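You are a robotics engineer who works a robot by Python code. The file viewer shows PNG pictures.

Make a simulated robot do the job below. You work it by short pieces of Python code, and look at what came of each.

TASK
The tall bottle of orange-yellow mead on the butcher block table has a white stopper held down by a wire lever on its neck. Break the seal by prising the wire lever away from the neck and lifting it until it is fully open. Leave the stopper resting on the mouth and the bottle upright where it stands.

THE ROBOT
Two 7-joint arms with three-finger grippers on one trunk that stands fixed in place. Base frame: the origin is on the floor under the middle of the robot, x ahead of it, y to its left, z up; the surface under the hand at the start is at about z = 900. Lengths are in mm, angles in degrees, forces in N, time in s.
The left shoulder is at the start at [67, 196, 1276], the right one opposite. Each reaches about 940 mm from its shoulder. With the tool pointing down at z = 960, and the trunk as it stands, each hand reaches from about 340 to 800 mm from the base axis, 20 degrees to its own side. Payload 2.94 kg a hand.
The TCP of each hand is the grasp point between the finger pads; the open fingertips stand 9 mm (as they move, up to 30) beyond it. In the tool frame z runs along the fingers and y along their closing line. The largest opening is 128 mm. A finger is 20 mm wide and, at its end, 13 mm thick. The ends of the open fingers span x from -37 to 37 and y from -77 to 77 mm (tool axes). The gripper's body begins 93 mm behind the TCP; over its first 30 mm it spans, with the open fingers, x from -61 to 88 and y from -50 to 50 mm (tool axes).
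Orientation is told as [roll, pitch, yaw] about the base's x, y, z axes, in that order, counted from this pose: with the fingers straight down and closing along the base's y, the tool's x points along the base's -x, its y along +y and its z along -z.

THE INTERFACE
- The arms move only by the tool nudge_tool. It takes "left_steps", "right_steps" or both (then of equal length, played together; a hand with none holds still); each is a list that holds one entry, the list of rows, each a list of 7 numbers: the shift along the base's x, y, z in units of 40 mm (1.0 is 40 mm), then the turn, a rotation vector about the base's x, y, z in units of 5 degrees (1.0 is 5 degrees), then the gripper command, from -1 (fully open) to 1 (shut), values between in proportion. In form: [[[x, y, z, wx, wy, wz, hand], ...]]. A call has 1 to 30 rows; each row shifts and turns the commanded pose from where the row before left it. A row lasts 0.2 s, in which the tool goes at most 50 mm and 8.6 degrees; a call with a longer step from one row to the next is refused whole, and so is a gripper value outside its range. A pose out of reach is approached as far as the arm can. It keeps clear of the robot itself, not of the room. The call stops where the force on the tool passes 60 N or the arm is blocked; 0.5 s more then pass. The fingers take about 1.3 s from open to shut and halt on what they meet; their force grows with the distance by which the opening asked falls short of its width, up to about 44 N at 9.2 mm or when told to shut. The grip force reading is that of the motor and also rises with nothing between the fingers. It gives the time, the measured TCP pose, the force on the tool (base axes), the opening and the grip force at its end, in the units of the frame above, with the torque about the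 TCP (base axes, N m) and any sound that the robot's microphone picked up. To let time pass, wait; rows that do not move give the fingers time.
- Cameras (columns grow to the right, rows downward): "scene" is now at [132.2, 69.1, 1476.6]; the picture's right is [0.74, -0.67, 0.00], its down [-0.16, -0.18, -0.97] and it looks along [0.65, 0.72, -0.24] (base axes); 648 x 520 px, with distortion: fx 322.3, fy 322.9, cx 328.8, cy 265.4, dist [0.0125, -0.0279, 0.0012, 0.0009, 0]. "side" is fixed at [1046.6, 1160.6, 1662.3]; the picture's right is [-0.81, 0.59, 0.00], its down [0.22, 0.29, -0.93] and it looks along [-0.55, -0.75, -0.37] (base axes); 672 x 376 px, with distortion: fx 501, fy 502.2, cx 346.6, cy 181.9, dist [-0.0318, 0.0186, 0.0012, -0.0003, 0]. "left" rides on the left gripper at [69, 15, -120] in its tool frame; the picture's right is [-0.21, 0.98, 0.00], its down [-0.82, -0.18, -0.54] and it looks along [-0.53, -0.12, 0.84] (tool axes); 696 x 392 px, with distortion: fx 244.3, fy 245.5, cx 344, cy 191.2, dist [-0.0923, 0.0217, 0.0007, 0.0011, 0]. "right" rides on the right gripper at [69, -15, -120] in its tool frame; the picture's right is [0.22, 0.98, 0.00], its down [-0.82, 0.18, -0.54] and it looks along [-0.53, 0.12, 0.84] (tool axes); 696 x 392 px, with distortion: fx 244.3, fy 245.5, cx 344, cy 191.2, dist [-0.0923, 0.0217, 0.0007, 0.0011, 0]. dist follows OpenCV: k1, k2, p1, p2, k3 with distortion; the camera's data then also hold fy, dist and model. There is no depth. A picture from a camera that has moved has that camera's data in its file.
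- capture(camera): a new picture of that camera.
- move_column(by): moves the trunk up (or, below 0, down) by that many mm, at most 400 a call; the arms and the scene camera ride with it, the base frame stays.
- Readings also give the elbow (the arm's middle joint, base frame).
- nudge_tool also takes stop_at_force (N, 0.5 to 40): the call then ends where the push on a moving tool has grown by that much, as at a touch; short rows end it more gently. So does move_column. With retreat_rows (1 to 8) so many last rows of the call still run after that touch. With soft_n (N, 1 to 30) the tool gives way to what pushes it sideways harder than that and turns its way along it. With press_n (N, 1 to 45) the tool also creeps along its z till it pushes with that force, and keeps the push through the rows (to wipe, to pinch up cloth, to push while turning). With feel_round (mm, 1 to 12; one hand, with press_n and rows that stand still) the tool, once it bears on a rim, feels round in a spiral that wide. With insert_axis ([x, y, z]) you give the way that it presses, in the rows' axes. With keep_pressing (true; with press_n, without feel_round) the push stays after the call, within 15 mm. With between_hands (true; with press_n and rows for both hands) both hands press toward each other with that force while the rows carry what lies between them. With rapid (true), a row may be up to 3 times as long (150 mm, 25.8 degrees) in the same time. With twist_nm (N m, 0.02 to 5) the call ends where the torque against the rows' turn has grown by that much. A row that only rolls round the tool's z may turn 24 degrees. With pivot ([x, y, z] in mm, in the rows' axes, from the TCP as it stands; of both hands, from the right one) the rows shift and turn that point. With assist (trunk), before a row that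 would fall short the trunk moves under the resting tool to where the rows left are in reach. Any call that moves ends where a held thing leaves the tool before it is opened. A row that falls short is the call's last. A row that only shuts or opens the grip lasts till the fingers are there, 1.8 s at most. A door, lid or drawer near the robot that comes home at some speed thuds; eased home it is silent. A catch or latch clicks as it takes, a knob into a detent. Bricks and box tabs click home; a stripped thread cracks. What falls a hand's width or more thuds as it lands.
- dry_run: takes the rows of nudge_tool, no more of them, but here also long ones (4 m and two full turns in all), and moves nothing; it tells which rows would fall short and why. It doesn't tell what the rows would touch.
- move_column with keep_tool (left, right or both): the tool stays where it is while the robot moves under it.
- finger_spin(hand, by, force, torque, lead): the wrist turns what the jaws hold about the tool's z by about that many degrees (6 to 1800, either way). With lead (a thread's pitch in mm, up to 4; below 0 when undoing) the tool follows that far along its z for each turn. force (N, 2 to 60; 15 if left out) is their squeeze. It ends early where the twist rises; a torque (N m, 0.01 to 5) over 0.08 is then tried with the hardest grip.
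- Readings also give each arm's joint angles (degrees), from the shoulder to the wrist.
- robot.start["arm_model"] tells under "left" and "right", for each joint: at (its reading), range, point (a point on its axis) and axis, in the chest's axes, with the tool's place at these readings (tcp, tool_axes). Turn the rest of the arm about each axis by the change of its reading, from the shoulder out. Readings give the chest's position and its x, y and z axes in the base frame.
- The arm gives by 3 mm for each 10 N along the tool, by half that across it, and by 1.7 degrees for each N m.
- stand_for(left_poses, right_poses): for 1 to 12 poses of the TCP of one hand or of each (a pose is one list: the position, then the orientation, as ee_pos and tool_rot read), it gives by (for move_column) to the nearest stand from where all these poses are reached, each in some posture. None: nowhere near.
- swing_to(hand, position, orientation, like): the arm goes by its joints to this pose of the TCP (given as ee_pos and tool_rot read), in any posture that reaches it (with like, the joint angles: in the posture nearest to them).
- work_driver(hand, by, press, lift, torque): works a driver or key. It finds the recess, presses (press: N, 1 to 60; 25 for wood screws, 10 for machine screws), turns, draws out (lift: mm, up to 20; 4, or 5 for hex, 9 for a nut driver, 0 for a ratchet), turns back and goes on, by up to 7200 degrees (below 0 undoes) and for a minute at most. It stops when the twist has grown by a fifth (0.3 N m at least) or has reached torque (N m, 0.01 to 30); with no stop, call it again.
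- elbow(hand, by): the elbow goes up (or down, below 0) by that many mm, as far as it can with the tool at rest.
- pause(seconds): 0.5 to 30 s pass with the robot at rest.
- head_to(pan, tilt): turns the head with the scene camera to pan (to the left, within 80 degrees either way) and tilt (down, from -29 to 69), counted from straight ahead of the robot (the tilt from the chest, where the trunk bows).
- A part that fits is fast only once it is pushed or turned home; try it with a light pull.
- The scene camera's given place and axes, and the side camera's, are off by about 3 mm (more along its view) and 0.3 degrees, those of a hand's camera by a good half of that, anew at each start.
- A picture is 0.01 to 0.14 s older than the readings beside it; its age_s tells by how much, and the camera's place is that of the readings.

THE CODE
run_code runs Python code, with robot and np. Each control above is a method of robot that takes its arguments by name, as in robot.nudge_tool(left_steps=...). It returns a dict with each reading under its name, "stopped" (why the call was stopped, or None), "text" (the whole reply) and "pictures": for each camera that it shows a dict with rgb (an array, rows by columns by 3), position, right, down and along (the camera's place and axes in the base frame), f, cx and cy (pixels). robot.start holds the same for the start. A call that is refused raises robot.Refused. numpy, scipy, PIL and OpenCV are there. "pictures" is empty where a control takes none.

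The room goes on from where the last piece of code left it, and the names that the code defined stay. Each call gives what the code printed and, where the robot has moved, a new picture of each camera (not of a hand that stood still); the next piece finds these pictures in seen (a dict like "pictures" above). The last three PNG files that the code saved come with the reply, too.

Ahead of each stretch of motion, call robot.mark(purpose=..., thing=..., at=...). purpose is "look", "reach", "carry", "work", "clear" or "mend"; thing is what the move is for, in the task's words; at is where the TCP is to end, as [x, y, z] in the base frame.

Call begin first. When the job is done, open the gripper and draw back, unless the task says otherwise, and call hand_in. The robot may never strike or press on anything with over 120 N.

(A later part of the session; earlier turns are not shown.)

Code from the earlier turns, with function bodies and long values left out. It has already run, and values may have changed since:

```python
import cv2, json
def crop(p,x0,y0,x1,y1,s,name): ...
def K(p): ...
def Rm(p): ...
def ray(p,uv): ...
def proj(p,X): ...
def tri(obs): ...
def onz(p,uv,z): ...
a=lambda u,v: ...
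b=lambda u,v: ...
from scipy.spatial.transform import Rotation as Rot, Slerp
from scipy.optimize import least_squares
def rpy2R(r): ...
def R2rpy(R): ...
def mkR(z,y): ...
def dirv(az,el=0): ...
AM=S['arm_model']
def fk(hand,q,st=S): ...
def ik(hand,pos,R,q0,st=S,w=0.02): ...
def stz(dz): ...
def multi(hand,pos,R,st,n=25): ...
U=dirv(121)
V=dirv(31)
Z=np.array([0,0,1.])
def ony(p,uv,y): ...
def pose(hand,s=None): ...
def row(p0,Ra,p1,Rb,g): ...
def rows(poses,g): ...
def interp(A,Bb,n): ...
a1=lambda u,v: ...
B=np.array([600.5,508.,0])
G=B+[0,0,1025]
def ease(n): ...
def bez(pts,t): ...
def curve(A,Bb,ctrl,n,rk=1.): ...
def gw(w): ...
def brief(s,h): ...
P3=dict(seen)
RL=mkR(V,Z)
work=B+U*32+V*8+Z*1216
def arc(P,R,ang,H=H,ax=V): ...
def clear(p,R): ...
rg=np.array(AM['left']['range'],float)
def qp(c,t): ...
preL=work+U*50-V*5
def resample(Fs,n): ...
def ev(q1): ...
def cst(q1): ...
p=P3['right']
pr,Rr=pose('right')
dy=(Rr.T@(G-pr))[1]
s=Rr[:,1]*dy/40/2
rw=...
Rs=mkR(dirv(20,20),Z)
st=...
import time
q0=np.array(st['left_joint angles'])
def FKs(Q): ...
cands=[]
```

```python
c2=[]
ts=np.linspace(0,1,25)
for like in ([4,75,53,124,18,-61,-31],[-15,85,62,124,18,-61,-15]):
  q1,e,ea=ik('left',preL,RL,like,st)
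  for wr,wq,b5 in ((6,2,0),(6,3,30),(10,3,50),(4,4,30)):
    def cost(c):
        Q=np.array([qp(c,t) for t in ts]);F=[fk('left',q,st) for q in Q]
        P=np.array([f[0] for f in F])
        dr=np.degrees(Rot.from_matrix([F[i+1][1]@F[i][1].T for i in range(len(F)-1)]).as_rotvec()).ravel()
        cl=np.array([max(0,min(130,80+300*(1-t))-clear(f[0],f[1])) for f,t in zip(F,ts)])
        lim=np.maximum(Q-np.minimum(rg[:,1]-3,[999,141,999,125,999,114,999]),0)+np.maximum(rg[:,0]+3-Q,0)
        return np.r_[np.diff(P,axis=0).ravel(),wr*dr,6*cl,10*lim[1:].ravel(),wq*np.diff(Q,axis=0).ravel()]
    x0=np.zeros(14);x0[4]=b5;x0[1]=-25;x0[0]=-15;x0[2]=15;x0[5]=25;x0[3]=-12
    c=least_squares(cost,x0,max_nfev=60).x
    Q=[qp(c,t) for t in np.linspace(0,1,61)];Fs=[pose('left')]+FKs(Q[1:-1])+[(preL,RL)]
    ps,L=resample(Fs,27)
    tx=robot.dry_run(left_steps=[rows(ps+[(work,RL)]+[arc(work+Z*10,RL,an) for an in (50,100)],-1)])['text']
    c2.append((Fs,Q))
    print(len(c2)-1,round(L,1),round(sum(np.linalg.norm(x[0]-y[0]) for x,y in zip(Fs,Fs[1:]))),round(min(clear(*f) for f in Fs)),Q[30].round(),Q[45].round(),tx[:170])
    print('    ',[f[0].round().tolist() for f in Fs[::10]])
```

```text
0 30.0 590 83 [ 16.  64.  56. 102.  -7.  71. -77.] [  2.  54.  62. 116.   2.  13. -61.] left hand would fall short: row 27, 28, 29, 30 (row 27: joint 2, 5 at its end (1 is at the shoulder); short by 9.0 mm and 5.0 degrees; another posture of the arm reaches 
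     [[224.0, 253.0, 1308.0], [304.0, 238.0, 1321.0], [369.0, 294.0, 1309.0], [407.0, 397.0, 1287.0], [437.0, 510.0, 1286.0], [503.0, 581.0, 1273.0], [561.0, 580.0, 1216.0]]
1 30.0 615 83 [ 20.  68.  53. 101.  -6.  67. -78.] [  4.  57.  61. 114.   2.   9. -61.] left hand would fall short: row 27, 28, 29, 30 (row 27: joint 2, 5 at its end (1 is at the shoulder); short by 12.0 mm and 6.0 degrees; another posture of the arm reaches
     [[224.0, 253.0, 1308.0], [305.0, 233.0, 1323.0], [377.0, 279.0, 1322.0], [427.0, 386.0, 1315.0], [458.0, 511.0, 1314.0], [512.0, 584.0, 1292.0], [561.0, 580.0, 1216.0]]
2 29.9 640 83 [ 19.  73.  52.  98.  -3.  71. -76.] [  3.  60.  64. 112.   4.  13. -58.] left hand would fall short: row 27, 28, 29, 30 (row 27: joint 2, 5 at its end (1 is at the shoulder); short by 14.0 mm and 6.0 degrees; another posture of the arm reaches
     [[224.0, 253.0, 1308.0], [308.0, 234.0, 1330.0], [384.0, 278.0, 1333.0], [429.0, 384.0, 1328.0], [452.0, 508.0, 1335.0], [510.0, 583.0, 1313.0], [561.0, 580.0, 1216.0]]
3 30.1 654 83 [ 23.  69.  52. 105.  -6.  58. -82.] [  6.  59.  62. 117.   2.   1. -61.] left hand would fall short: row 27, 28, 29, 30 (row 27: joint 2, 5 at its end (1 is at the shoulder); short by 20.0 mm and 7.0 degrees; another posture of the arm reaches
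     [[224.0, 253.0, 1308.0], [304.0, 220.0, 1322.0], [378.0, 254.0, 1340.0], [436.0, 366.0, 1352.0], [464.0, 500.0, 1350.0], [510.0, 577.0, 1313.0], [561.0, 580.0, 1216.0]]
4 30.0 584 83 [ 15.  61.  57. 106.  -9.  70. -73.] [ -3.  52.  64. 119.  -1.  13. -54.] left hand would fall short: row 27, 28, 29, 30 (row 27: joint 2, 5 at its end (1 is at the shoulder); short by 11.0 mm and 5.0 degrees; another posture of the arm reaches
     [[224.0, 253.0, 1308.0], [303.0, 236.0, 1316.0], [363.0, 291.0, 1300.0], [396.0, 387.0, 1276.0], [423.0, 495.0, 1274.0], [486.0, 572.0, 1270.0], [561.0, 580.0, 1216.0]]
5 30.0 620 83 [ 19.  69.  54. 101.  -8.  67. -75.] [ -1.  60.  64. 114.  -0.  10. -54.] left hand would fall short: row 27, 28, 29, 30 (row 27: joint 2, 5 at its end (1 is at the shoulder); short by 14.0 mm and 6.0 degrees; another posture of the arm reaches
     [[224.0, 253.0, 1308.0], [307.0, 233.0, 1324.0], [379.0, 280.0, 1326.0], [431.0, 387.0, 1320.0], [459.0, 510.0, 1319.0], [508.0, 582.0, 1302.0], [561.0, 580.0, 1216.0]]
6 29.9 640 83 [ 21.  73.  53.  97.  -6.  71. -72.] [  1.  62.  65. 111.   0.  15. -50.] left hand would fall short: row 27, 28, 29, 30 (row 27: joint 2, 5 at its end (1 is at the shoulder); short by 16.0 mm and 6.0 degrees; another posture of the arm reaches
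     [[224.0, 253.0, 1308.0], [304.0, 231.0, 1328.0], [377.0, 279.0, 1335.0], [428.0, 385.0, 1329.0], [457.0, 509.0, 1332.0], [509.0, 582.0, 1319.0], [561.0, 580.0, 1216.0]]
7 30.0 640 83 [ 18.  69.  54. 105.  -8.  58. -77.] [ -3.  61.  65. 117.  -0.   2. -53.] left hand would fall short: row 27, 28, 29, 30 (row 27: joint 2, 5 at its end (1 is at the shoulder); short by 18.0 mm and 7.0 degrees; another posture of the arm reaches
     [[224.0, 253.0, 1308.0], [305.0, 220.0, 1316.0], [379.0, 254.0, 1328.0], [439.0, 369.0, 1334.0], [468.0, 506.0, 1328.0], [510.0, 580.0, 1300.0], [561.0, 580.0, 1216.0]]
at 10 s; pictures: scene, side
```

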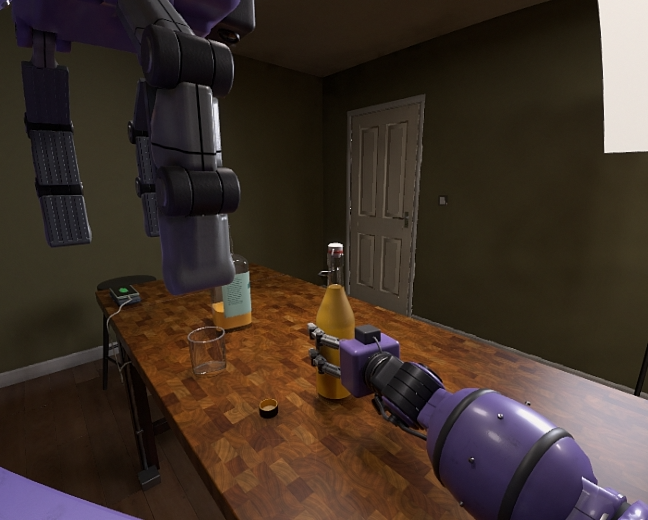

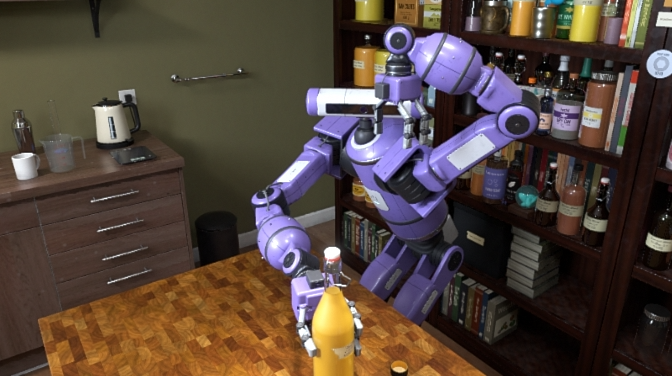

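```python
def follow(ps,q=None,hand='left'):
    q=np.array(st[hand+'_joint angles'] if q is None else q);out=[]
    for p,R in ps:
        q,e,ea=ik(hand,p,R,q,st);out.append(q)
    return np.array(out)
A11=resample(cands[11][0]+cands[11][1],60)[0];A1=resample(c2[1][0],60)[0]
for A in (A11,A1):
    Q=follow(A)
    for q,f in list(zip(Q,A))[::5]: print(q.round(),f[0].round(),f[1][:,2].round(2),fk('left',q,st)[2][3].round())
    print()
def blend(X,Y,kp,kr): return [(x[0]+(y[0]-x[0])*kp,Rot.from_rotvec(Rot.from_matrix(y[1]@x[1].T).as_rotvec()*kr).as_matrix()@x[1]) for x,y in zip(X,Y)]
for kp in (0,.25,.5,.75):
  for kr in (.25,.5,.75,1.):
    Fs=blend(A1,A11,kp,kr);ps,L=resample(Fs,27)
    tx=robot.dry_run(left_steps=[rows(ps+[(work,RL)]+[arc(work+Z*10,RL,an) for an in (50,100)],-1)])['text']
    print(kp,kr,round(L,1),round(sum(np.linalg.norm(x[0]-y[0]) for x,y in zip(Fs,Fs[1:]))),round(min(clear(*f) for f in Fs)),tx[:140])
```

```text
[  80.  143.    7.  115.  -19.  115. -134.] [ 224.  253. 1308.] [-0.  0. -1.] [  13.  455. 1378.]
[  75.  139.    7.  115.   -9.   95. -131.] [ 264.  170. 1312.] [ 0.   -0.39 -0.92] [  41.  464. 1377.]
[  72.  135.    7.  115.    3.   80. -127.] [ 284.  109. 1348.] [-0.04 -0.71 -0.7 ] [  66.  478. 1366.]
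[  72.  130.    4.  115.   14.   67. -122.] [ 302.   80. 1402.] [-0.07 -0.92 -0.39] [  88.  495. 1346.]
[  78.  124.   -2.  116.   24.   54. -117.] [ 328.   83. 1462.] [-0.04 -1.   -0.06] [ 109.  514. 1318.]
[  90.  122.  -18.  117.   40.   44. -117.] [ 364.  115. 1514.] [ 0.06 -0.96  0.26] [ 107.  523. 1301.]
[  98.  125.  -32.  118.   63.   38. -122.] [ 408.  171. 1549.] [ 0.22 -0.84  0.5 ] [  89.  525. 1295.]
[ 102.  129.  -42.  119.   85.   34. -126.] [ 456.  242. 1560.] [ 0.41 -0.64  0.65] [  67.  524. 1293.]
[ 102.  133.  -49.  120.  108.   32. -128.] [ 499.  322. 1543.] [ 0.61 -0.41  0.67] [  41.  518. 1297.]
[  99.  139.  -53.  120.  128.   30. -127.] [ 531.  405. 1499.] [ 0.79 -0.17  0.59] [  14.  504. 1310.]
[  93.  145.  -57.  121.  145.   27. -123.] [ 543.  482. 1433.] [0.92 0.06 0.4 ] [ -12.  481. 1332.]
[  91.  147.  -65.  121.  162.   26. -130.] [ 542.  560. 1343.] [0.94 0.27 0.19] [ -18.  476. 1336.]
[  52.  147.  -55.  125.  164.   49. -115.] [ 561.  580. 1216.] [ 0.86  0.52 -0.  ] [  84.  438. 1408.]

[  80.  143.    7.  115.  -19.  115. -134.] [ 224.  253. 1308.] [-0.  0. -1.] [  13.  455. 1378.]
[  73.  138.    2.  108.  -12.  108. -131.] [ 275.  234. 1317.] [-0.12 -0.33 -0.94] [  53.  467. 1376.]
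[  71.  132.   -7.  103.   -3.  104. -127.] [ 314.  235. 1323.] [-0.22 -0.61 -0.76] [  84.  490. 1353.]
[  75.  129.  -23.  100.    7.  100. -127.] [ 348.  251. 1325.] [-0.25 -0.83 -0.5 ] [  94.  505. 1331.]
[  77.  130.  -41.   99.   21.   98. -131.] [ 378.  280. 1322.] [-0.19 -0.96 -0.18] [  89.  508. 1326.]
[  77.  132.  -56.  100.   37.   97. -134.] [ 404.  322. 1319.] [-0.04 -0.99  0.13] [  81.  509. 1325.]
[  76.  134.  -69.  102.   52.   97. -135.] [ 424.  375. 1315.] [ 0.18 -0.9   0.39] [  72.  507. 1326.]
[  76.  136.  -79.  106.   68.   96. -133.] [ 439.  435. 1314.] [ 0.41 -0.71  0.58] [  59.  502. 1331.]
[  76.  139.  -84.  110.   84.   90. -127.] [ 454.  497. 1314.] [ 0.61 -0.43  0.66] [  45.  494. 1339.]
[  76.  142.  -85.  115.  101.   80. -121.] [ 475.  550. 1311.] [ 0.76 -0.13  0.64] [  32.  486. 1347.]
[  76.  143.  -80.  120.  118.   65. -118.] [ 507.  582. 1296.] [0.85 0.14 0.51] [  27.  480. 1352.]
[  74.  143.  -71.  123.  143.   52. -123.] [ 542.  589. 1264.] [0.89 0.34 0.29] [  36.  478. 1359.]
[  52.  147.  -55.  125.  164.   49. -115.] [ 561.  580. 1216.] [ 0.86  0.52 -0.  ] [  84.  438. 1408.]

0 0.25 30.0 614 83 left hand would fall short: row 27, 28, 29, 30 (row 27: joint 2, 5 at its end (1 is at the shoulder); short by 12.0 mm and 5.0 degrees; anot
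0 0.5 30.3 614 83 left hand would fall short: row 27, 28, 29, 30 (row 27: joint 2, 5 at its end (1 is at the shoulder); short by 13.0 mm and 5.0 degrees; anot
0 0.75 30.8 614 83 left hand would fall short: row 27, 28, 29, 30 (row 27: joint 2, 5 at its end (1 is at the shoulder); short by 13.0 mm and 5.0 degrees; anot
0 1.0 31.5 614 83 left hand would fall short: row 27, 28, 29, 30 (row 27: joint 2, 5 at its end (1 is at the shoulder); short by 13.0 mm and 5.0 degrees; anot
0.25 0.25 30.0 676 83 left hand would fall short: row 27, 28, 29, 30 (row 27: joint 2, 5 at its end (1 is at the shoulder); short by 17.0 mm and 6.0 degrees; anot
0.25 0.5 30.3 676 83 left hand would fall short: row 27, 28, 29, 30 (row 27: joint 2, 5 at its end (1 is at the shoulder); short by 17.0 mm and 6.0 degrees; anot
0.25 0.75 30.8 676 83 left hand would fall short: row 27, 28, 29, 30 (row 27: joint 2, 5 at its end (1 is at the shoulder); short by 18.0 mm and 6.0 degrees; anot
0.25 1.0 31.5 676 82 left hand would fall short: row 23, 24, 25, 27, 28, 29, 30 (row 23: the arm would meet the robot's body; short by 9.0 mm and 4.0 degrees; an
0.5 0.25 30.0 786 83 left hand would fall short: row 27, 28, 29, 30 (row 27: joint 2, 5 at its end (1 is at the shoulder); short by 28.0 mm and 7.0 degrees; anot
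0.5 0.5 30.3 786 83 left hand would fall short: row 27, 28, 29, 30 (row 27: joint 2, 5 at its end (1 is at the shoulder); short by 29.0 mm and 7.0 degrees; anot
0.5 0.75 30.8 786 81 left hand would fall short: row 23, 24, 27, 28, 29, 30 (row 23: the arm would meet the robot's body; short by 5.0 mm and 2.0 degrees; anothe
0.5 1.0 31.5 786 76 left hand would fall short: row 22, 23, 24, 25, 26, 27, 28, 29, 30 (row 22: the arm would meet the robot's body; short by 6.0 mm and 2.0 deg
0.75 0.25 30.0 927 83 left hand would fall short: row 27, 28, 29, 30 (row 27: joint 2, 5 at its end (1 is at the shoulder); short by 35.0 mm and 7.0 degrees; anot
0.75 0.5 30.4 927 83 left hand would fall short: row 27, 28, 29, 30 (row 27: joint 2, 5 at its end (1 is at the shoulder); short by 36.0 mm and 7.0 degrees; anot
0.75 0.75 31.0 927 83 left hand would fall short: row 24, 25, 27, 28, 29, 30 (row 24: the arm would meet the robot's body; short by 28.0 mm and 7.0 degrees; anoth
0.75 1.0 31.8 927 79 left hand would fall short: row 23, 24, 25, 26, 27, 28, 29, 30 (row 23: the arm would meet the robot's body; short by 18.0 mm and 5.0 degree
at 10 s; pictures: scene, side
```

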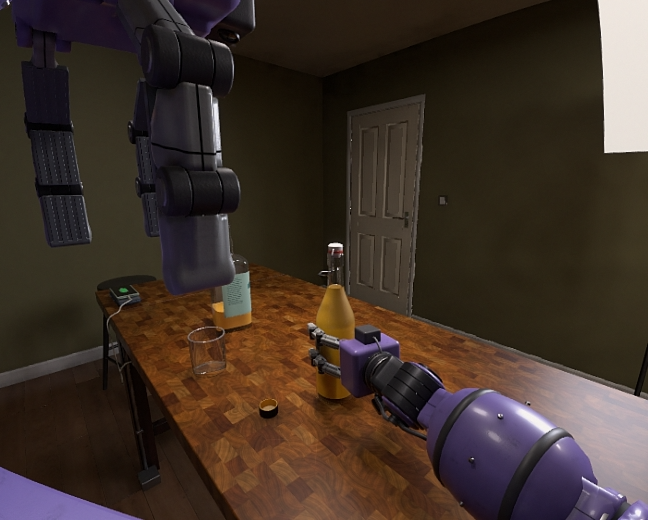

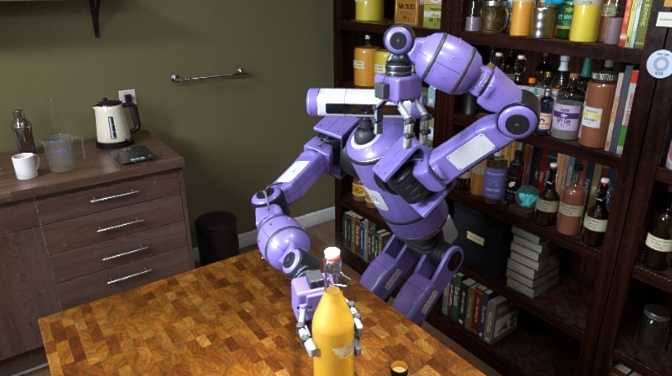

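```python
for ci in (0,1):
  Fs,Q=c2[ci]
  for k in (30,35,40,45,50,53):
    L,L2,rot,cl,dev,F=ev(Q[k])
    print(ci,k,Q[k].round(),np.round([L,L2,rot,cl,dev]),F[-1][2][3].round(),[f[0].round().tolist() for f in F[::4]])
    print('    then',follow(Fs[k:],Q[k])[-1].round())
```

```text
0 30 [ 16.  64.  56. 102.  -7.  71. -77.] [355. 250. 123. 147. 112.] [ 91. 535. 986.] [[224.0, 254.0, 1306.0], [284.0, 206.0, 1293.0], [329.0, 196.0, 1302.0], [378.0, 257.0, 1313.0], [407.0, 397.0, 1287.0]]
    then [  9.  73.  51. 124.  19. -62. -36.]
0 35 [  9.  57.  60. 107.  -5.  54. -72.] [460. 201. 102. 137. 139.] [ 43. 518. 958.] [[224.0, 254.0, 1306.0], [291.0, 191.0, 1289.0], [341.0, 179.0, 1308.0], [401.0, 267.0, 1326.0], [420.0, 455.0, 1284.0]]
    then [ 10.  72.  51. 124.  19. -62. -37.]
0 40 [  4.  53.  62. 112.  -2.  34. -68.] [576. 159.  81. 122. 168.] [ 10. 508. 951.] [[224.0, 254.0, 1306.0], [297.0, 173.0, 1288.0], [354.0, 159.0, 1322.0], [428.0, 276.0, 1348.0], [437.0, 510.0, 1286.0]]
    then [ 11.  72.  50. 124.  19. -62. -37.]
0 45 [  2.  54.  62. 116.   2.  13. -61.] [696. 121.  61. 100. 202.] [ -1. 510. 960.] [[224.0, 254.0, 1306.0], [303.0, 153.0, 1291.0], [370.0, 138.0, 1343.0], [463.0, 284.0, 1373.0], [464.0, 554.0, 1284.0]]
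    then [ 10.  72.  51. 124.  19. -62. -37.]
0 50 [  1.  58.  60. 119.   7. -11. -53.] [809.  81.  40.  73. 241.] [ 10. 524. 983.] [[224.0, 254.0, 1306.0], [311.0, 133.0, 1297.0], [391.0, 117.0, 1368.0], [504.0, 288.0, 1397.0], [503.0, 581.0, 1273.0]]
    then [  9.  73.  51. 124.  19. -62. -35.]
0 53 [  1.  63.  58. 121.  10. -26. -47.] [870.  56.  28.  55. 265.] [  25.  536. 1002.] [[224.0, 254.0, 1306.0], [316.0, 121.0, 1303.0], [406.0, 105.0, 1385.0], [530.0, 289.0, 1407.0], [527.0, 587.0, 1260.0]]
    then [  7.  74.  51. 124.  19. -61. -34.]
1 30 [ 20.  68.  53. 101.  -6.  67. -78.] [367. 255. 124. 130. 116.] [ 113.  541. 1005.] [[224.0, 254.0, 1306.0], [285.0, 203.0, 1298.0], [333.0, 189.0, 1313.0], [387.0, 246.0, 1333.0], [427.0, 386.0, 1315.0]]
    then [ 11.  72.  50. 124.  19. -62. -37.]
1 35 [ 13.  61.  58. 105.  -4.  50. -73.] [479. 200. 102. 128. 146.] [ 68. 528. 974.] [[224.0, 254.0, 1306.0], [292.0, 187.0, 1295.0], [345.0, 172.0, 1322.0], [411.0, 258.0, 1350.0], [443.0, 451.0, 1314.0]]
    then [ 11.  72.  50. 124.  19. -63. -38.]
1 40 [  7.  57.  61. 110.  -2.  30. -68.] [599. 158.  81. 125. 177.] [ 35. 520. 964.] [[224.0, 254.0, 1306.0], [299.0, 169.0, 1294.0], [358.0, 153.0, 1337.0], [438.0, 271.0, 1372.0], [458.0, 511.0, 1314.0]]
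    then [ 11.  72.  50. 124.  19. -63. -38.]
1 45 [  4.  57.  61. 114.   2.   9. -61.] [716. 125.  60. 112. 211.] [ 21. 521. 971.] [[224.0, 254.0, 1306.0], [305.0, 150.0, 1297.0], [374.0, 134.0, 1357.0], [470.0, 282.0, 1395.0], [480.0, 558.0, 1309.0]]
    then [ 10.  72.  50. 124.  19. -62. -37.]
1 50 [  3.  61.  60. 118.   7. -14. -52.] [823.  91.  40.  87. 248.] [ 26. 532. 992.] [[224.0, 254.0, 1306.0], [312.0, 131.0, 1302.0], [394.0, 114.0, 1380.0], [508.0, 287.0, 1414.0], [512.0, 584.0, 1292.0]]
    then [  9.  73.  51. 124.  19. -62. -36.]
1 53 [  3.  65.  58. 120.  10. -27. -46.] [879.  66.  28.  66. 270.] [  36.  540. 1010.] [[224.0, 254.0, 1306.0], [317.0, 120.0, 1306.0], [408.0, 103.0, 1393.0], [532.0, 289.0, 1421.0], [533.0, 590.0, 1275.0]]
    then [  7.  74.  51. 124.  19. -61. -34.]
at 10 s; pictures: none, as the robot has not moved
```

```python
Fs,Q=c2[0];k=35
robot.mark(purpose="reach",thing="wire lever",at=[float(x) for x in work])
st=robot.swing_to(hand='left',position=[float(x) for x in Fs[k][0]],orientation=[float(x) for x in R2rpy(Fs[k][1])],like=[float(x) for x in Q[k]]);print(st['text'])
ps,L=resample([pose('left')]+Fs[k+1:],14)
print(L,robot.dry_run(left_steps=[rows(ps+[(work,RL)]+[arc(work+Z*10,RL,an) for an in (0,25,50,75,100,120)],-1)])['text'])
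```

```text
Traceback (most recent call last):
  File "code26", line 4, in <module>
    st=robot.swing_to(hand='left',position=[float(x) for x in Fs[k][0]],orientation=[float(x) for x in R2rpy(Fs[k][1])],like=[float(x) for x in Q[k]]);print(st['text'])
Refused: it found no way there; nothing moved
at 10 s; pictures: scene, side
```

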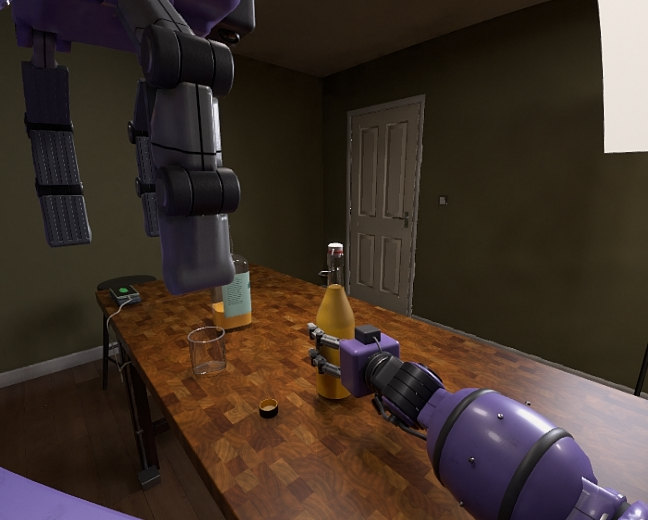

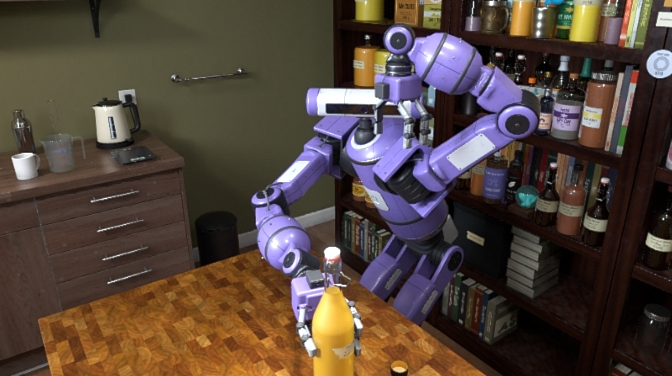

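```python
ps,L=resample([pose('left')]+Fs[1:11],6);rw=rows(ps,-1)
tx=robot.dry_run(left_steps=[rw])['text'];print(L,tx)
if tx.startswith('every'):
    st=robot.nudge_tool(left_steps=[rw]);brief(st,'left');brief(st,'right')
    q0=np.array(st['left_joint angles'])
    for k in (30,35,40,45):
        L,L2,rot,cl,dev,F=ev(Q[k])
        print(k,Q[k].round(),np.round([L,L2,rot,cl,dev]),F[-1][2][3].round(),[f[0].round().tolist() for f in F[::4]])
```

```text
4.408342610123629 every row is in reach
None {'ee_pos': [306.0, 238.5, 1319.6], 'tool_rot': [-31.2, 18.4, 7.6], 'force': [0.4, 0.3, -0.7], 'ft_torque': [-0.01, 0.0, 0.01], 'width': 127.9, 'gripper_force': 0.1, 'joint angles': [73.6, 129.0, -3.7, 104.0, -8.2, 105.6, -122.8], 'elbow': [92.0, 498.8, 1340.7]}
None {'ee_pos': [598.6, 505.1, 1026.1], 'tool_rot': [2.2, -83.2, 71.0], 'force': [-3.0, 0.8, 0.5], 'ft_torque': [0.12, 0.1, 0.09], 'width': 79.8, 'gripper_force': 42.8, 'joint angles': [110.7, 4.0, -69.3, 60.7, -146.2, 8.8, -140.6], 'elbow': [436.8, -44.9, 1062.2]}
30 [ 16.  64.  56. 102.  -7.  71. -77.] [278. 250. 123. 143.  75.] [ 91. 535. 987.] [[306.0, 240.0, 1319.0], [348.0, 208.0, 1307.0], [380.0, 217.0, 1308.0], [406.0, 281.0, 1308.0], [407.0, 397.0, 1287.0]]
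35 [  9.  57.  60. 107.  -5.  54. -72.] [374. 201. 102. 127.  97.] [ 43. 518. 958.] [[306.0, 240.0, 1319.0], [357.0, 196.0, 1306.0], [397.0, 208.0, 1313.0], [431.0, 298.0, 1316.0], [420.0, 455.0, 1285.0]]
40 [  4.  53.  62. 112.  -2.  34. -68.] [477. 159.  81. 108. 123.] [ 10. 507. 951.] [[306.0, 240.0, 1319.0], [366.0, 182.0, 1308.0], [416.0, 197.0, 1326.0], [461.0, 314.0, 1330.0], [437.0, 510.0, 1286.0]]
45 [  2.  54.  62. 116.   2.  13. -61.] [579. 121.  61.  81. 155.] [ -1. 510. 960.] [[306.0, 240.0, 1319.0], [376.0, 167.0, 1314.0], [441.0, 185.0, 1345.0], [498.0, 327.0, 1348.0], [465.0, 554.0, 1285.0]]
at 12 s; pictures: scene, left, side
```

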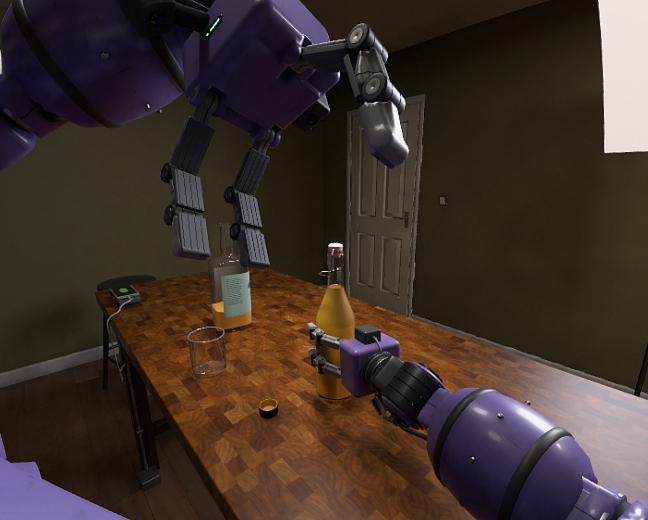

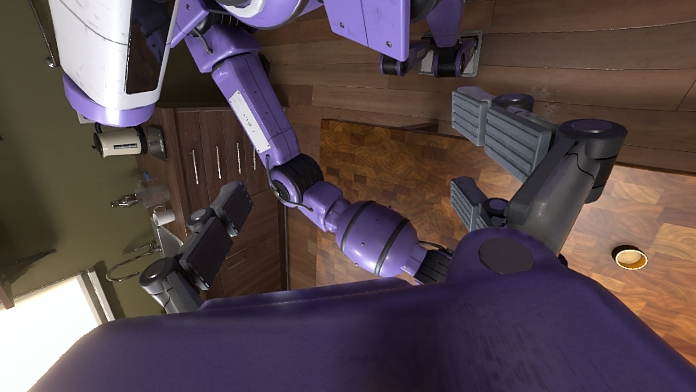

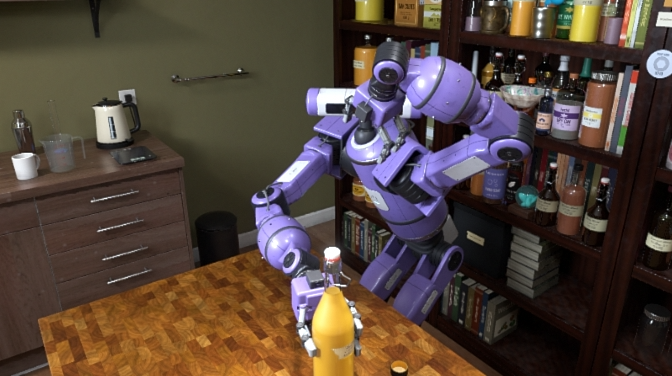

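```python
k=35
st=robot.swing_to(hand='left',position=[float(x) for x in Fs[k][0]],orientation=[float(x) for x in R2rpy(Fs[k][1])],like=[float(x) for x in Q[k]]);print(st['text'])
ps,L=resample([pose('left')]+Fs[k+1:],15)
print(L,robot.dry_run(left_steps=[rows(ps+[(work,RL)]+[arc(work+Z*10,RL,an) for an in (0,25,50,75,100,120)],-1)])['text'])
print(follow(ps).round())
```

```text
Traceback (most recent call last):
  File "code28", line 3, in <module>
    st=robot.swing_to(hand='left',position=[float(x) for x in Fs[k][0]],orientation=[float(x) for x in R2rpy(Fs[k][1])],like=[float(x) for x in Q[k]]);print(st['text'])
Refused: it found no way there; nothing moved
at 12 s; pictures: scene, side
```

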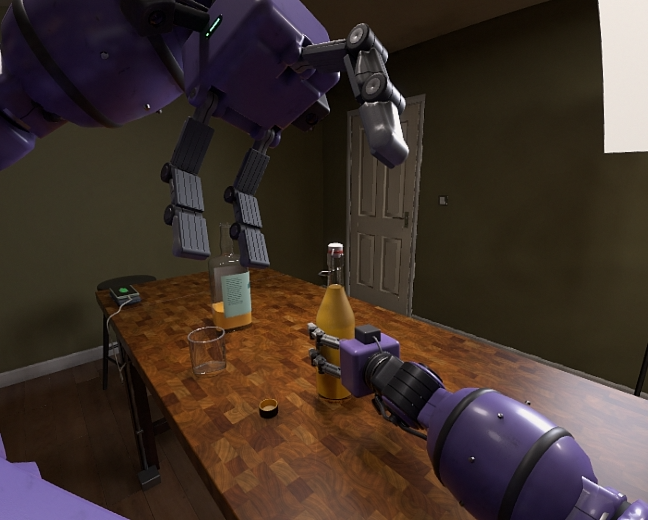

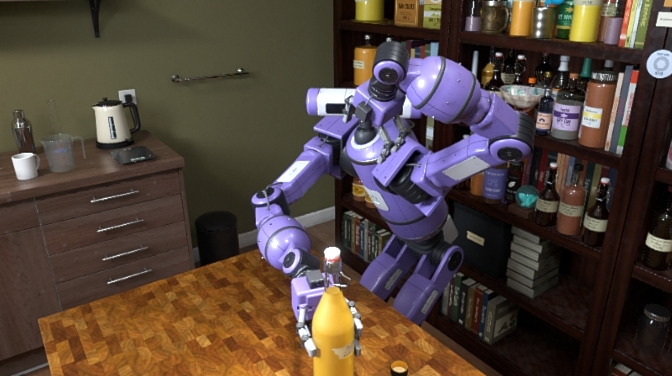

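```python
def fkJ(hand,q,s):
    m=AM[hand];R=np.eye(3);t=np.zeros(3);pts=[];axs=[]
    for i in range(7):
        p=np.array(m['point'][i]);ax=np.array(m['axis'][i]);ax=ax/np.linalg.norm(ax)
        pts.append(R@p+t);axs.append(R@ax)
        Ri=cv2.Rodrigues(ax*np.radians(q[i]-m['at'][i]))[0]
        t=R@(p-Ri@p)+t;R=R@Ri
    C=np.array(s['chest axes']).T;c=np.array(s['chest position']);P=R@np.array(m['tcp'])+t
    axs=np.array(axs);J=np.c_[np.cross(axs,P-np.array(pts))/300,axs].T
    return C@P+c,C@R@np.array(m['tool_axes']).T,np.linalg.svd(J)[2][-1]
c3=[];ts=np.linspace(0,1,25)
for like in ([76,135,-55,127,6,-52,28],[60,120,-30,126,14,-55,5],[45,105,-5,125,16,-58,-5]):
  q1,e,ea=ik('left',preL,RL,like,st)
  for wn in (10,30):
    def cost(c):
        Q=np.array([qp(c,t) for t in ts]);F=[fkJ('left',q,st) for q in Q]
        P=np.array([f[0] for f in F]);dQ=np.diff(Q,axis=0)
        dr=np.degrees(Rot.from_matrix([F[i+1][1]@F[i][1].T for i in range(len(F)-1)]).as_rotvec()).ravel()
        cl=np.array([max(0,min(120,80+200*(1-t))-clear(f[0],f[1])) for f,t in zip(F,ts)])
        lim=np.maximum(Q-np.minimum(rg[:,1]-3,[80,138,999,125,999,114,999]),0)+np.maximum(rg[:,0]+3-Q,0)
        nu=np.array([f[2]*(f[2]@d) for f,d in zip(F,dQ)]).ravel()
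        return np.r_[np.diff(P,axis=0).ravel(),6*dr,10*cl,10*lim[1:-1].ravel(),2*dQ.ravel(),wn*nu]
    x0=np.zeros(14);x0[1]=-15;x0[2]=25;x0[3]=-8
    c=least_squares(cost,x0,max_nfev=60).x
    Qn=[qp(c,t) for t in np.linspace(0,1,61)];Fn=[pose('left')]+FKs(Qn[1:-1])+[(preL,RL)]
    ps,L=resample(Fn,27)
    tx=robot.dry_run(left_steps=[rows(ps+[(work,RL)]+[arc(work+Z*10,RL,an) for an in (50,100)],-1)])['text']
    c3.append((Fn,Qn))
    print(len(c3)-1,round(L,1),round(sum(np.linalg.norm(x[0]-y[0]) for x,y in zip(Fn,Fn[1:]))),round(min(clear(*f) for f in Fn)),q1.round(),follow(Fn)[-1].round(),tx[:170])
    print('    ',[f[0].round().tolist() for f in Fn[::10]])
```

```text
0 29.7 804 66 [ 78. 139. -63. 127.   2. -48.  34.] [ 170.  142. -121.  126. -164.   55.  155.] left hand would fall short: row 28, 29, 30 (row 28: joint 5 at its end (1 is at the shoulder); short by 12.0 mm and 0.0 degrees; another posture of the arm reaches the la
     [[306.0, 238.0, 1320.0], [515.0, 279.0, 1304.0], [591.0, 274.0, 1311.0], [547.0, 226.0, 1358.0], [521.0, 273.0, 1313.0], [523.0, 428.0, 1233.0], [561.0, 580.0, 1216.0]]
1 33.4 987 27 [ 78. 139. -63. 127.   2. -48.  34.] [ 95. 136. -74. 127.   5. -48.  22.] every row is in reach
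     [[306.0, 238.0, 1320.0], [512.0, 351.0, 1334.0], [593.0, 374.0, 1355.0], [581.0, 244.0, 1346.0], [548.0, 200.0, 1263.0], [563.0, 331.0, 1211.0], [561.0, 580.0, 1216.0]]
2 31.5 976 41 [ 75. 139. -62. 127.   1. -48.  36.] [ 170.  142. -121.  126. -164.   55.  155.] left hand would fall short: row 28, 29, 30 (row 28: joint 5 at its end (1 is at the shoulder); short by 14.0 mm and 0.0 degrees; another posture of the arm reaches the la
     [[306.0, 238.0, 1320.0], [523.0, 295.0, 1344.0], [595.0, 296.0, 1370.0], [538.0, 191.0, 1378.0], [506.0, 187.0, 1293.0], [539.0, 343.0, 1216.0], [561.0, 580.0, 1216.0]]
3 33.3 937 25 [ 75. 139. -62. 127.   1. -48.  36.] [ 96. 136. -75. 127.   5. -48.  22.] every row is in reach
     [[306.0, 238.0, 1320.0], [483.0, 305.0, 1355.0], [557.0, 296.0, 1388.0], [547.0, 186.0, 1362.0], [540.0, 176.0, 1267.0], [569.0, 327.0, 1210.0], [561.0, 580.0, 1216.0]]
4 31.7 945 32 [ 70. 141. -59. 127.  -0. -48.  41.] [104. 135. -80. 127.   6. -49.  17.] every row is in reach
     [[306.0, 238.0, 1320.0], [488.0, 267.0, 1361.0], [556.0, 248.0, 1397.0], [526.0, 153.0, 1374.0], [520.0, 163.0, 1267.0], [555.0, 331.0, 1206.0], [561.0, 580.0, 1216.0]]
5 33.0 910 21 [ 70. 141. -59. 127.  -0. -48.  41.] [ 96. 136. -74. 127.   5. -48.  22.] every row is in reach
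     [[306.0, 238.0, 1320.0], [464.0, 280.0, 1366.0], [535.0, 260.0, 1401.0], [535.0, 165.0, 1364.0], [544.0, 167.0, 1266.0], [579.0, 326.0, 1207.0], [561.0, 580.0, 1216.0]]
at 12 s; pictures: scene, side
```

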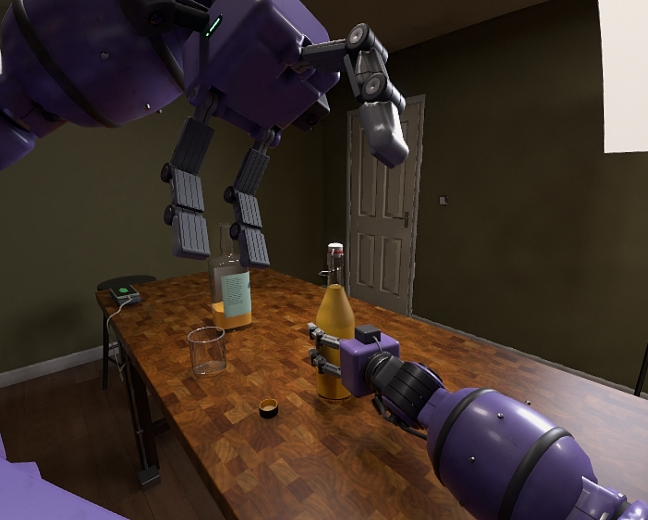

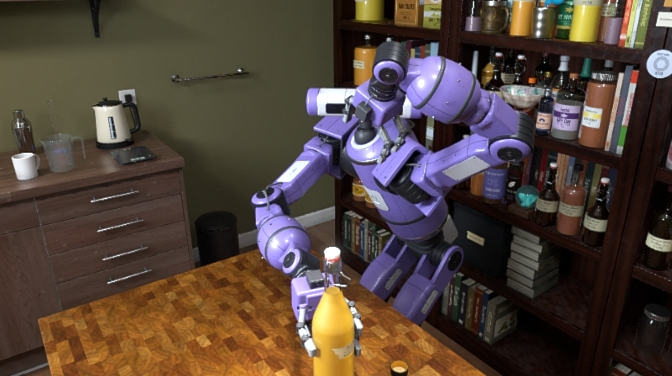

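```python
for k in (10,20,25,30):
    q=follow(Fs[10:k+1])[-1];print('k',k,Fs[k][0].round())
    for it in range(16):
        f=fk('left',q,st)
        if it%2==0: 
            QQ=follow(Fs[k::2]+Fs[-1:],q) if f[2][3][2]<1120 else None
            print('   ',q.round(),f[2][3].round(),None if QQ is None else (QQ[-1].round(),np.abs(np.diff(QQ,axis=0)).max().round()))
        nv=fkJ('left',q,st)[2]
        if fk('left',q+nv,st)[2][3][2]>f[2][3][2]: nv=-nv
        q,e,ea=ik('left',*Fs[k],q+nv*14,st)
```

```text
k 10 [ 304.  238. 1321.]
    [  73.  129.   -3.  104.   -8.  106. -123.] [  92.  498. 1343.] None
    [  68.  117.   13.  103.  -13.  108. -109.] [ 143.  522. 1298.] None
    [  51.  114.   33.  102.  -15.  109. -105.] [ 160.  525. 1285.] None
    [  31.  113.   53.  102.  -17.  110. -104.] [ 166.  525. 1280.] None
    [  12.  112.   73.  101.  -18.  110. -103.] [ 170.  525. 1278.] None
    [  -8.  112.   93.  101.  -19.  110. -102.] [ 172.  525. 1276.] None
    [ -27.  112.  113.  101.  -21.  111. -101.] [ 175.  526. 1273.] None
    [ -47.  113.  133.  102.  -22.  111. -100.] [ 179.  526. 1271.] None
k 20 [ 369.  294. 1309.]
    [  81.  131.  -46.  100.   19.  100. -130.] [  81.  511. 1321.] None
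    [ 103.  126.  -59.  101.   13.   97. -122.] [  88.  532. 1280.] None
    [ 124.  123.  -75.  101.    8.   96. -116.] [  97.  542. 1250.] None
    [ 146.  123.  -92.  101.    3.   95. -111.] [ 106.  548. 1225.] None
    [ 167.  124. -108.  101.   -1.   95. -106.] [ 118.  551. 1200.] None
    [ 170.  124. -110.  101.   -2.   95. -105.] [ 120.  552. 1197.] None
    [ 170.  124. -110.  101.   -2.   95. -105.] [ 120.  552. 1197.] None
    [ 170.  124. -110.  101.   -2.   95. -105.] [ 120.  552. 1197.] None
k 25 [ 391.  342. 1296.]
    [  80.  133.  -64.  101.   36.  100. -135.] [  72.  510. 1321.] None
    [ 102.  130.  -77.  102.   29.   95. -127.] [  63.  529. 1279.] None
    [ 124.  129.  -91.  102.   23.   92. -120.] [  62.  542. 1240.] None
    [ 146.  130. -105.  101.   16.   89. -113.] [  66.  549. 1199.] None
    [ 167.  133. -118.  101.    8.   88. -104.] [  78.  552. 1152.] None
    [ 170.  134. -119.  101.    7.   87. -103.] [  81.  551. 1145.] None
    [ 170.  134. -119.  101.    7.   87. -103.] [  81.  551. 1145.] None
    [ 170.  134. -119.  101.    7.   87. -103.] [  81.  551. 1145.] None
k 30 [ 407.  397. 1287.]
    [  78.  135.  -78.  104.   53.  101. -136.] [  62.  507. 1324.] None
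    [ 100.  134.  -90.  104.   45.   93. -130.] [  40.  524. 1281.] None
    [ 122.  135. -103.  104.   37.   87. -122.] [  27.  536. 1233.] None
    [ 144.  138. -113.  104.   28.   82. -114.] [  22.  543. 1177.] None
    [ 164.  143. -121.  103.   16.   77. -102.] [  31.  541. 1113.] (array([  52.,  147.,  -55.,  125.,  164.,   49., -115.]), np.float64(43.0))
    [ 170.  145. -122.  103.   12.   76.  -98.] [  37.  538. 1092.] (array([  52.,  147.,  -55.,  125.,  164.,   49., -115.]), np.float64(43.0))
    [ 170.  145. -122.  103.   12.   76.  -98.] [  37.  538. 1092.] (array([  52.,  147.,  -55.,  125.,  164.,   49., -115.]), np.float64(43.0))
    [ 170.  145. -122.  103.   12.   76.  -98.] [  37.  538. 1092.] (array([  52.,  147.,  -55.,  125.,  164.,   49., -115.]), np.float64(43.0))
at 12 s; pictures: none, as the robot has not moved
```

```python
def Rz_(R,ang): return R@Rot.from_rotvec([0,0,np.radians(ang)]).as_matrix()
TIP=B+U*32+Z*1162
ct=np.array([27,64,-8.])   # contact point on the inner finger's pad, tool axes
def wpose(Rw,an,roll=None):
    R=Rz_(Rw,an if roll is None else roll);return arc(TIP,Rw,an)[0]-R@ct,R
for az in (31,24):
  for el in (-5,-10,-15,-20):
    Rw=mkR(dirv(az,el),-Z)
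    w0=wpose(Rw,0)[0]-Z*10;pre=w0+U*20-V*25
    ps=[pose('left')]+curve(pose('left'),(pre,Rw),[np.array([440,480,1340.]),pre+U*25-V*10+Z*50],20,1.15)+[(w0,Rw)]+[wpose(Rw,an) for an in (0,20,40,60,80,100)]
    QQ=follow(ps)
    print(az,el,round(np.degrees(Rot.from_matrix(Rw@pose('left')[1].T).magnitude())),QQ[10].round(),QQ[20].round(),QQ[22].round(),QQ[-1].round(),robot.dry_run(left_steps=[rows(ps,-1)])['text'][:200])
```

```text
31 -5 130 [ 103.  147.  -58.  104.  -36.   53. -125.] [ 133.  136.  -95.  129. -159.   52.   -7.] [ 133.  130.  -95.  125. -158.   54.   -7.] [ 123.  114.  -82.  127. -158.   72. -100.] every row is in reach
31 -10 128 [  97.  147.  -55.  102.  -33.   55. -125.] [ 118.  135.  -82.  127. -150.   50.   -7.] [ 118.  129.  -81.  123. -149.   52.   -8.] [ 109.  113.  -66.  125. -149.   71. -104.] every row is in reach
31 -15 126 [  93.  146.  -52.  100.  -32.   57. -124.] [ 103.  135.  -69.  124. -140.   47.   -8.] [ 102.  130.  -66.  120. -139.   50.  -10.] [  93.  113.  -47.  122. -141.   71. -108.] every row is in reach
31 -20 124 [  91.  145.  -50.   97.  -33.   61. -122.] [  90.  136.  -59.  120. -130.   43.  -11.] [  90.  130.  -55.  116. -128.   48.  -14.] [  77.  113.  -28.  119. -133.   72. -113.] every row is in reach
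24 -5 124 [  99.  147.  -58.  101.  -28.   55. -133.] [ 138.  139.  -99.  127. -155.   42.  -15.] [ 138.  133.  -99.  123. -155.   44.  -14.] [ 122.  119.  -82.  129. -158.   61. -101.] every row is in reach
24 -10 122 [  97.  145.  -56.   99.  -29.   58. -130.] [ 123.  137.  -87.  125. -146.   40.  -14.] [ 123.  132.  -85.  121. -145.   42.  -15.] [ 108.  119.  -66.  127. -148.   60. -105.] every row is in reach
24 -15 120 [  94.  144.  -53.   97.  -30.   61. -128.] [ 108.  137.  -75.  122. -137.   37.  -16.] [ 107.  131.  -72.  118. -135.   40.  -18.] [  92.  120.  -48.  124. -138.   59. -108.] every row is in reach
24 -20 118 [  92.  143.  -50.   95.  -31.   64. -126.] [  92.  138.  -63.  118. -126.   33.  -18.] [  91.  132.  -58.  114. -124.   37.  -21.] [  62.  128.  -24.  119. -128.   51. -106.] every row is in reach
at 12 s; pictures: scene, side
```

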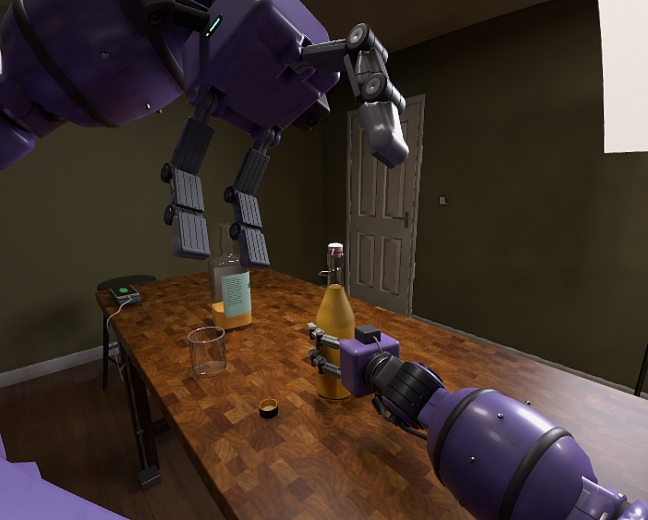

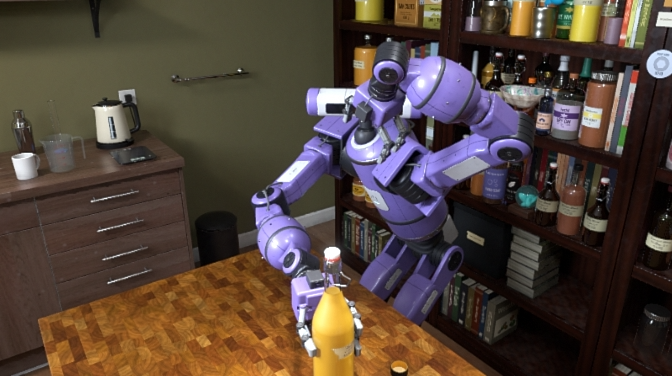

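```python
Rw=mkR(dirv(31,-10),-Z)
w0=wpose(Rw,0)[0]-Z*10;pre=w0+U*12-V*35
tips=np.array([[10,-77,9],[-10,-77,9],[37,77,9],[-37,77,9],[37,64,9],[40,95,-45],[-40,95,-45],[0,-95,-45],[88,50,-93],[88,-50,-93],[-61,50,-93],[-61,-50,-93]])
for ctrl,rk in (([np.array([440,480,1340.]),pre+U*25-V*10+Z*50],1.15),([np.array([450,380,1320.]),pre-V*25+Z*50],1.05),([np.array([470,340,1310.]),pre-V*20+Z*40],1.0)):
    ps=[pose('left')]+curve(pose('left'),(pre,Rw),ctrl,21,rk)
    QQ=follow(ps);rw=rows(ps,-1)
    print(QQ.max(0).round(),QQ.min(0).round(),QQ[-1].round(),[round(clear(*f)) for f in ps],np.max([np.linalg.norm(x[3:6])*5 for x in rw]))
    print(robot.dry_run(left_steps=[rows(ps+[(w0,Rw)]+[wpose(Rw,an) for an in (0,20,40,60,80,100)],-1)])['text'][:200])
print([p.round().tolist() for p,R in ps])
```

```text
[118. 147.  -3. 129.  -8. 106.  -6.] [  73.  129.  -82.   94. -150.   29. -132.] [ 118.  135.  -82.  129. -150.   52.   -6.] [315, 302, 289, 276, 266, 244, 222, 203, 186, 172, 161, 148, 136, 115, 95, 78, 64, 52, 47, 43, 41, 39] 8.758103992532716
every row is in reach
[115. 147.  -3. 129.  -8. 106.  -5.] [  73.  129.  -79.   99. -150.   25. -128.] [ 115.  135.  -79.  129. -150.   51.   -5.] [315, 304, 292, 279, 267, 255, 232, 209, 188, 168, 152, 140, 130, 120, 106, 88, 72, 60, 50, 42, 40, 39] 7.996529732312459
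every row is in reach
[113. 147.  -3. 129.  -8. 106.  -4.] [  73.  129.  -78.  100. -150.   21. -128.] [ 113.  136.  -78.  129. -150.   51.   -4.] [315, 304, 291, 277, 263, 249, 230, 206, 183, 162, 144, 130, 120, 111, 102, 89, 75, 63, 54, 47, 42, 39] 7.6157426022023635
every row is in reach
[[306.0, 238.0, 1320.0], [319.0, 247.0, 1319.0], [335.0, 258.0, 1317.0], [352.0, 272.0, 1315.0], [370.0, 288.0, 1313.0], [389.0, 306.0, 1309.0], [408.0, 327.0, 1305.0], [427.0, 349.0, 1300.0], [444.0, 373.0, 1295.0], [461.0, 397.0, 1288.0], [476.0, 422.0, 1282.0], [490.0, 446.0, 1274.0], [502.0, 468.0, 1267.0], [512.0, 489.0, 1259.0], [521.0, 507.0, 1252.0], [529.0, 522.0, 1245.0], [535.0, 535.0, 1238.0], [540.0, 545.0, 1232.0], [544.0, 552.0, 1226.0], [547.0, 557.0, 1221.0], [549.0, 559.0, 1217.0], [550.0, 561.0, 1214.0]]
at 12 s; pictures: scene, side
```

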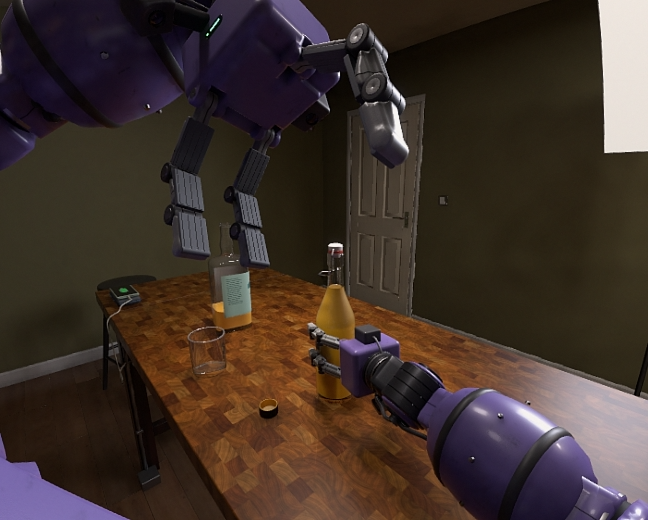

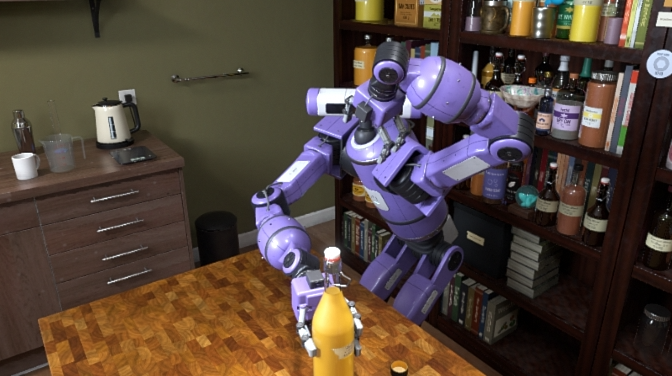

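```python
ps=[pose('left')]+curve(pose('left'),(pre,Rw),[np.array([450,380,1320.]),pre-V*25+Z*50],21,1.05)
robot.mark(purpose="reach",thing="wire lever",at=[float(x) for x in w0])
st=robot.nudge_tool(left_steps=[rows(ps[:17],-1)]);print(st['text']);print(ps[16][0],R2rpy(ps[16][1]))
```

```text
time_s: 17.6
left_ee_pos: [529.9, 537.3, 1243.1]
left_tool_rot: [-71.8, -4.4, 103.9]
left_force: [0.3, -0.9, 0.1]
left_ft_torque: [-0.01, 0.02, -0.04]
left_width: 127.9
left_gripper_force: 0.1
left_joint angles: [8.7, 77.5, 68.4, 120.5, -119.8, 73.7, -64.1]
left_elbow: [88.2, 560.9, 1077.4]
right_ee_pos: [598.6, 505.0, 1026.1]
right_tool_rot: [1.8, -83.4, 71.4]
right_force: [-3.1, 0.3, -0.3]
right_ft_torque: [0.14, 0.05, 0.07]
right_width: 79.8
right_gripper_force: 42.4
right_joint angles: [110.7, 4.0, -69.3, 60.7, -146.2, 8.8, -140.6]
right_elbow: [436.8, -44.9, 1062.2]
left joints allow a turn about the tool's z of: [120.0, -270.0]
trunk travel left (down, up): [-353.0, 194.0]
chest position: [64.1, 1.5, 1146.3]
chest axes: [[0.8499, 0.0, -0.527], [0.0, 1.0, 0.0], [0.527, 0.0, 0.8499]]
head pan, tilt: [47.7, 14.2]
[ 531.65456162  537.6310554  1242.48236224] [-71.88693012  -4.40242856 103.81295898]
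at 18 s; pictures: scene, left, side
```

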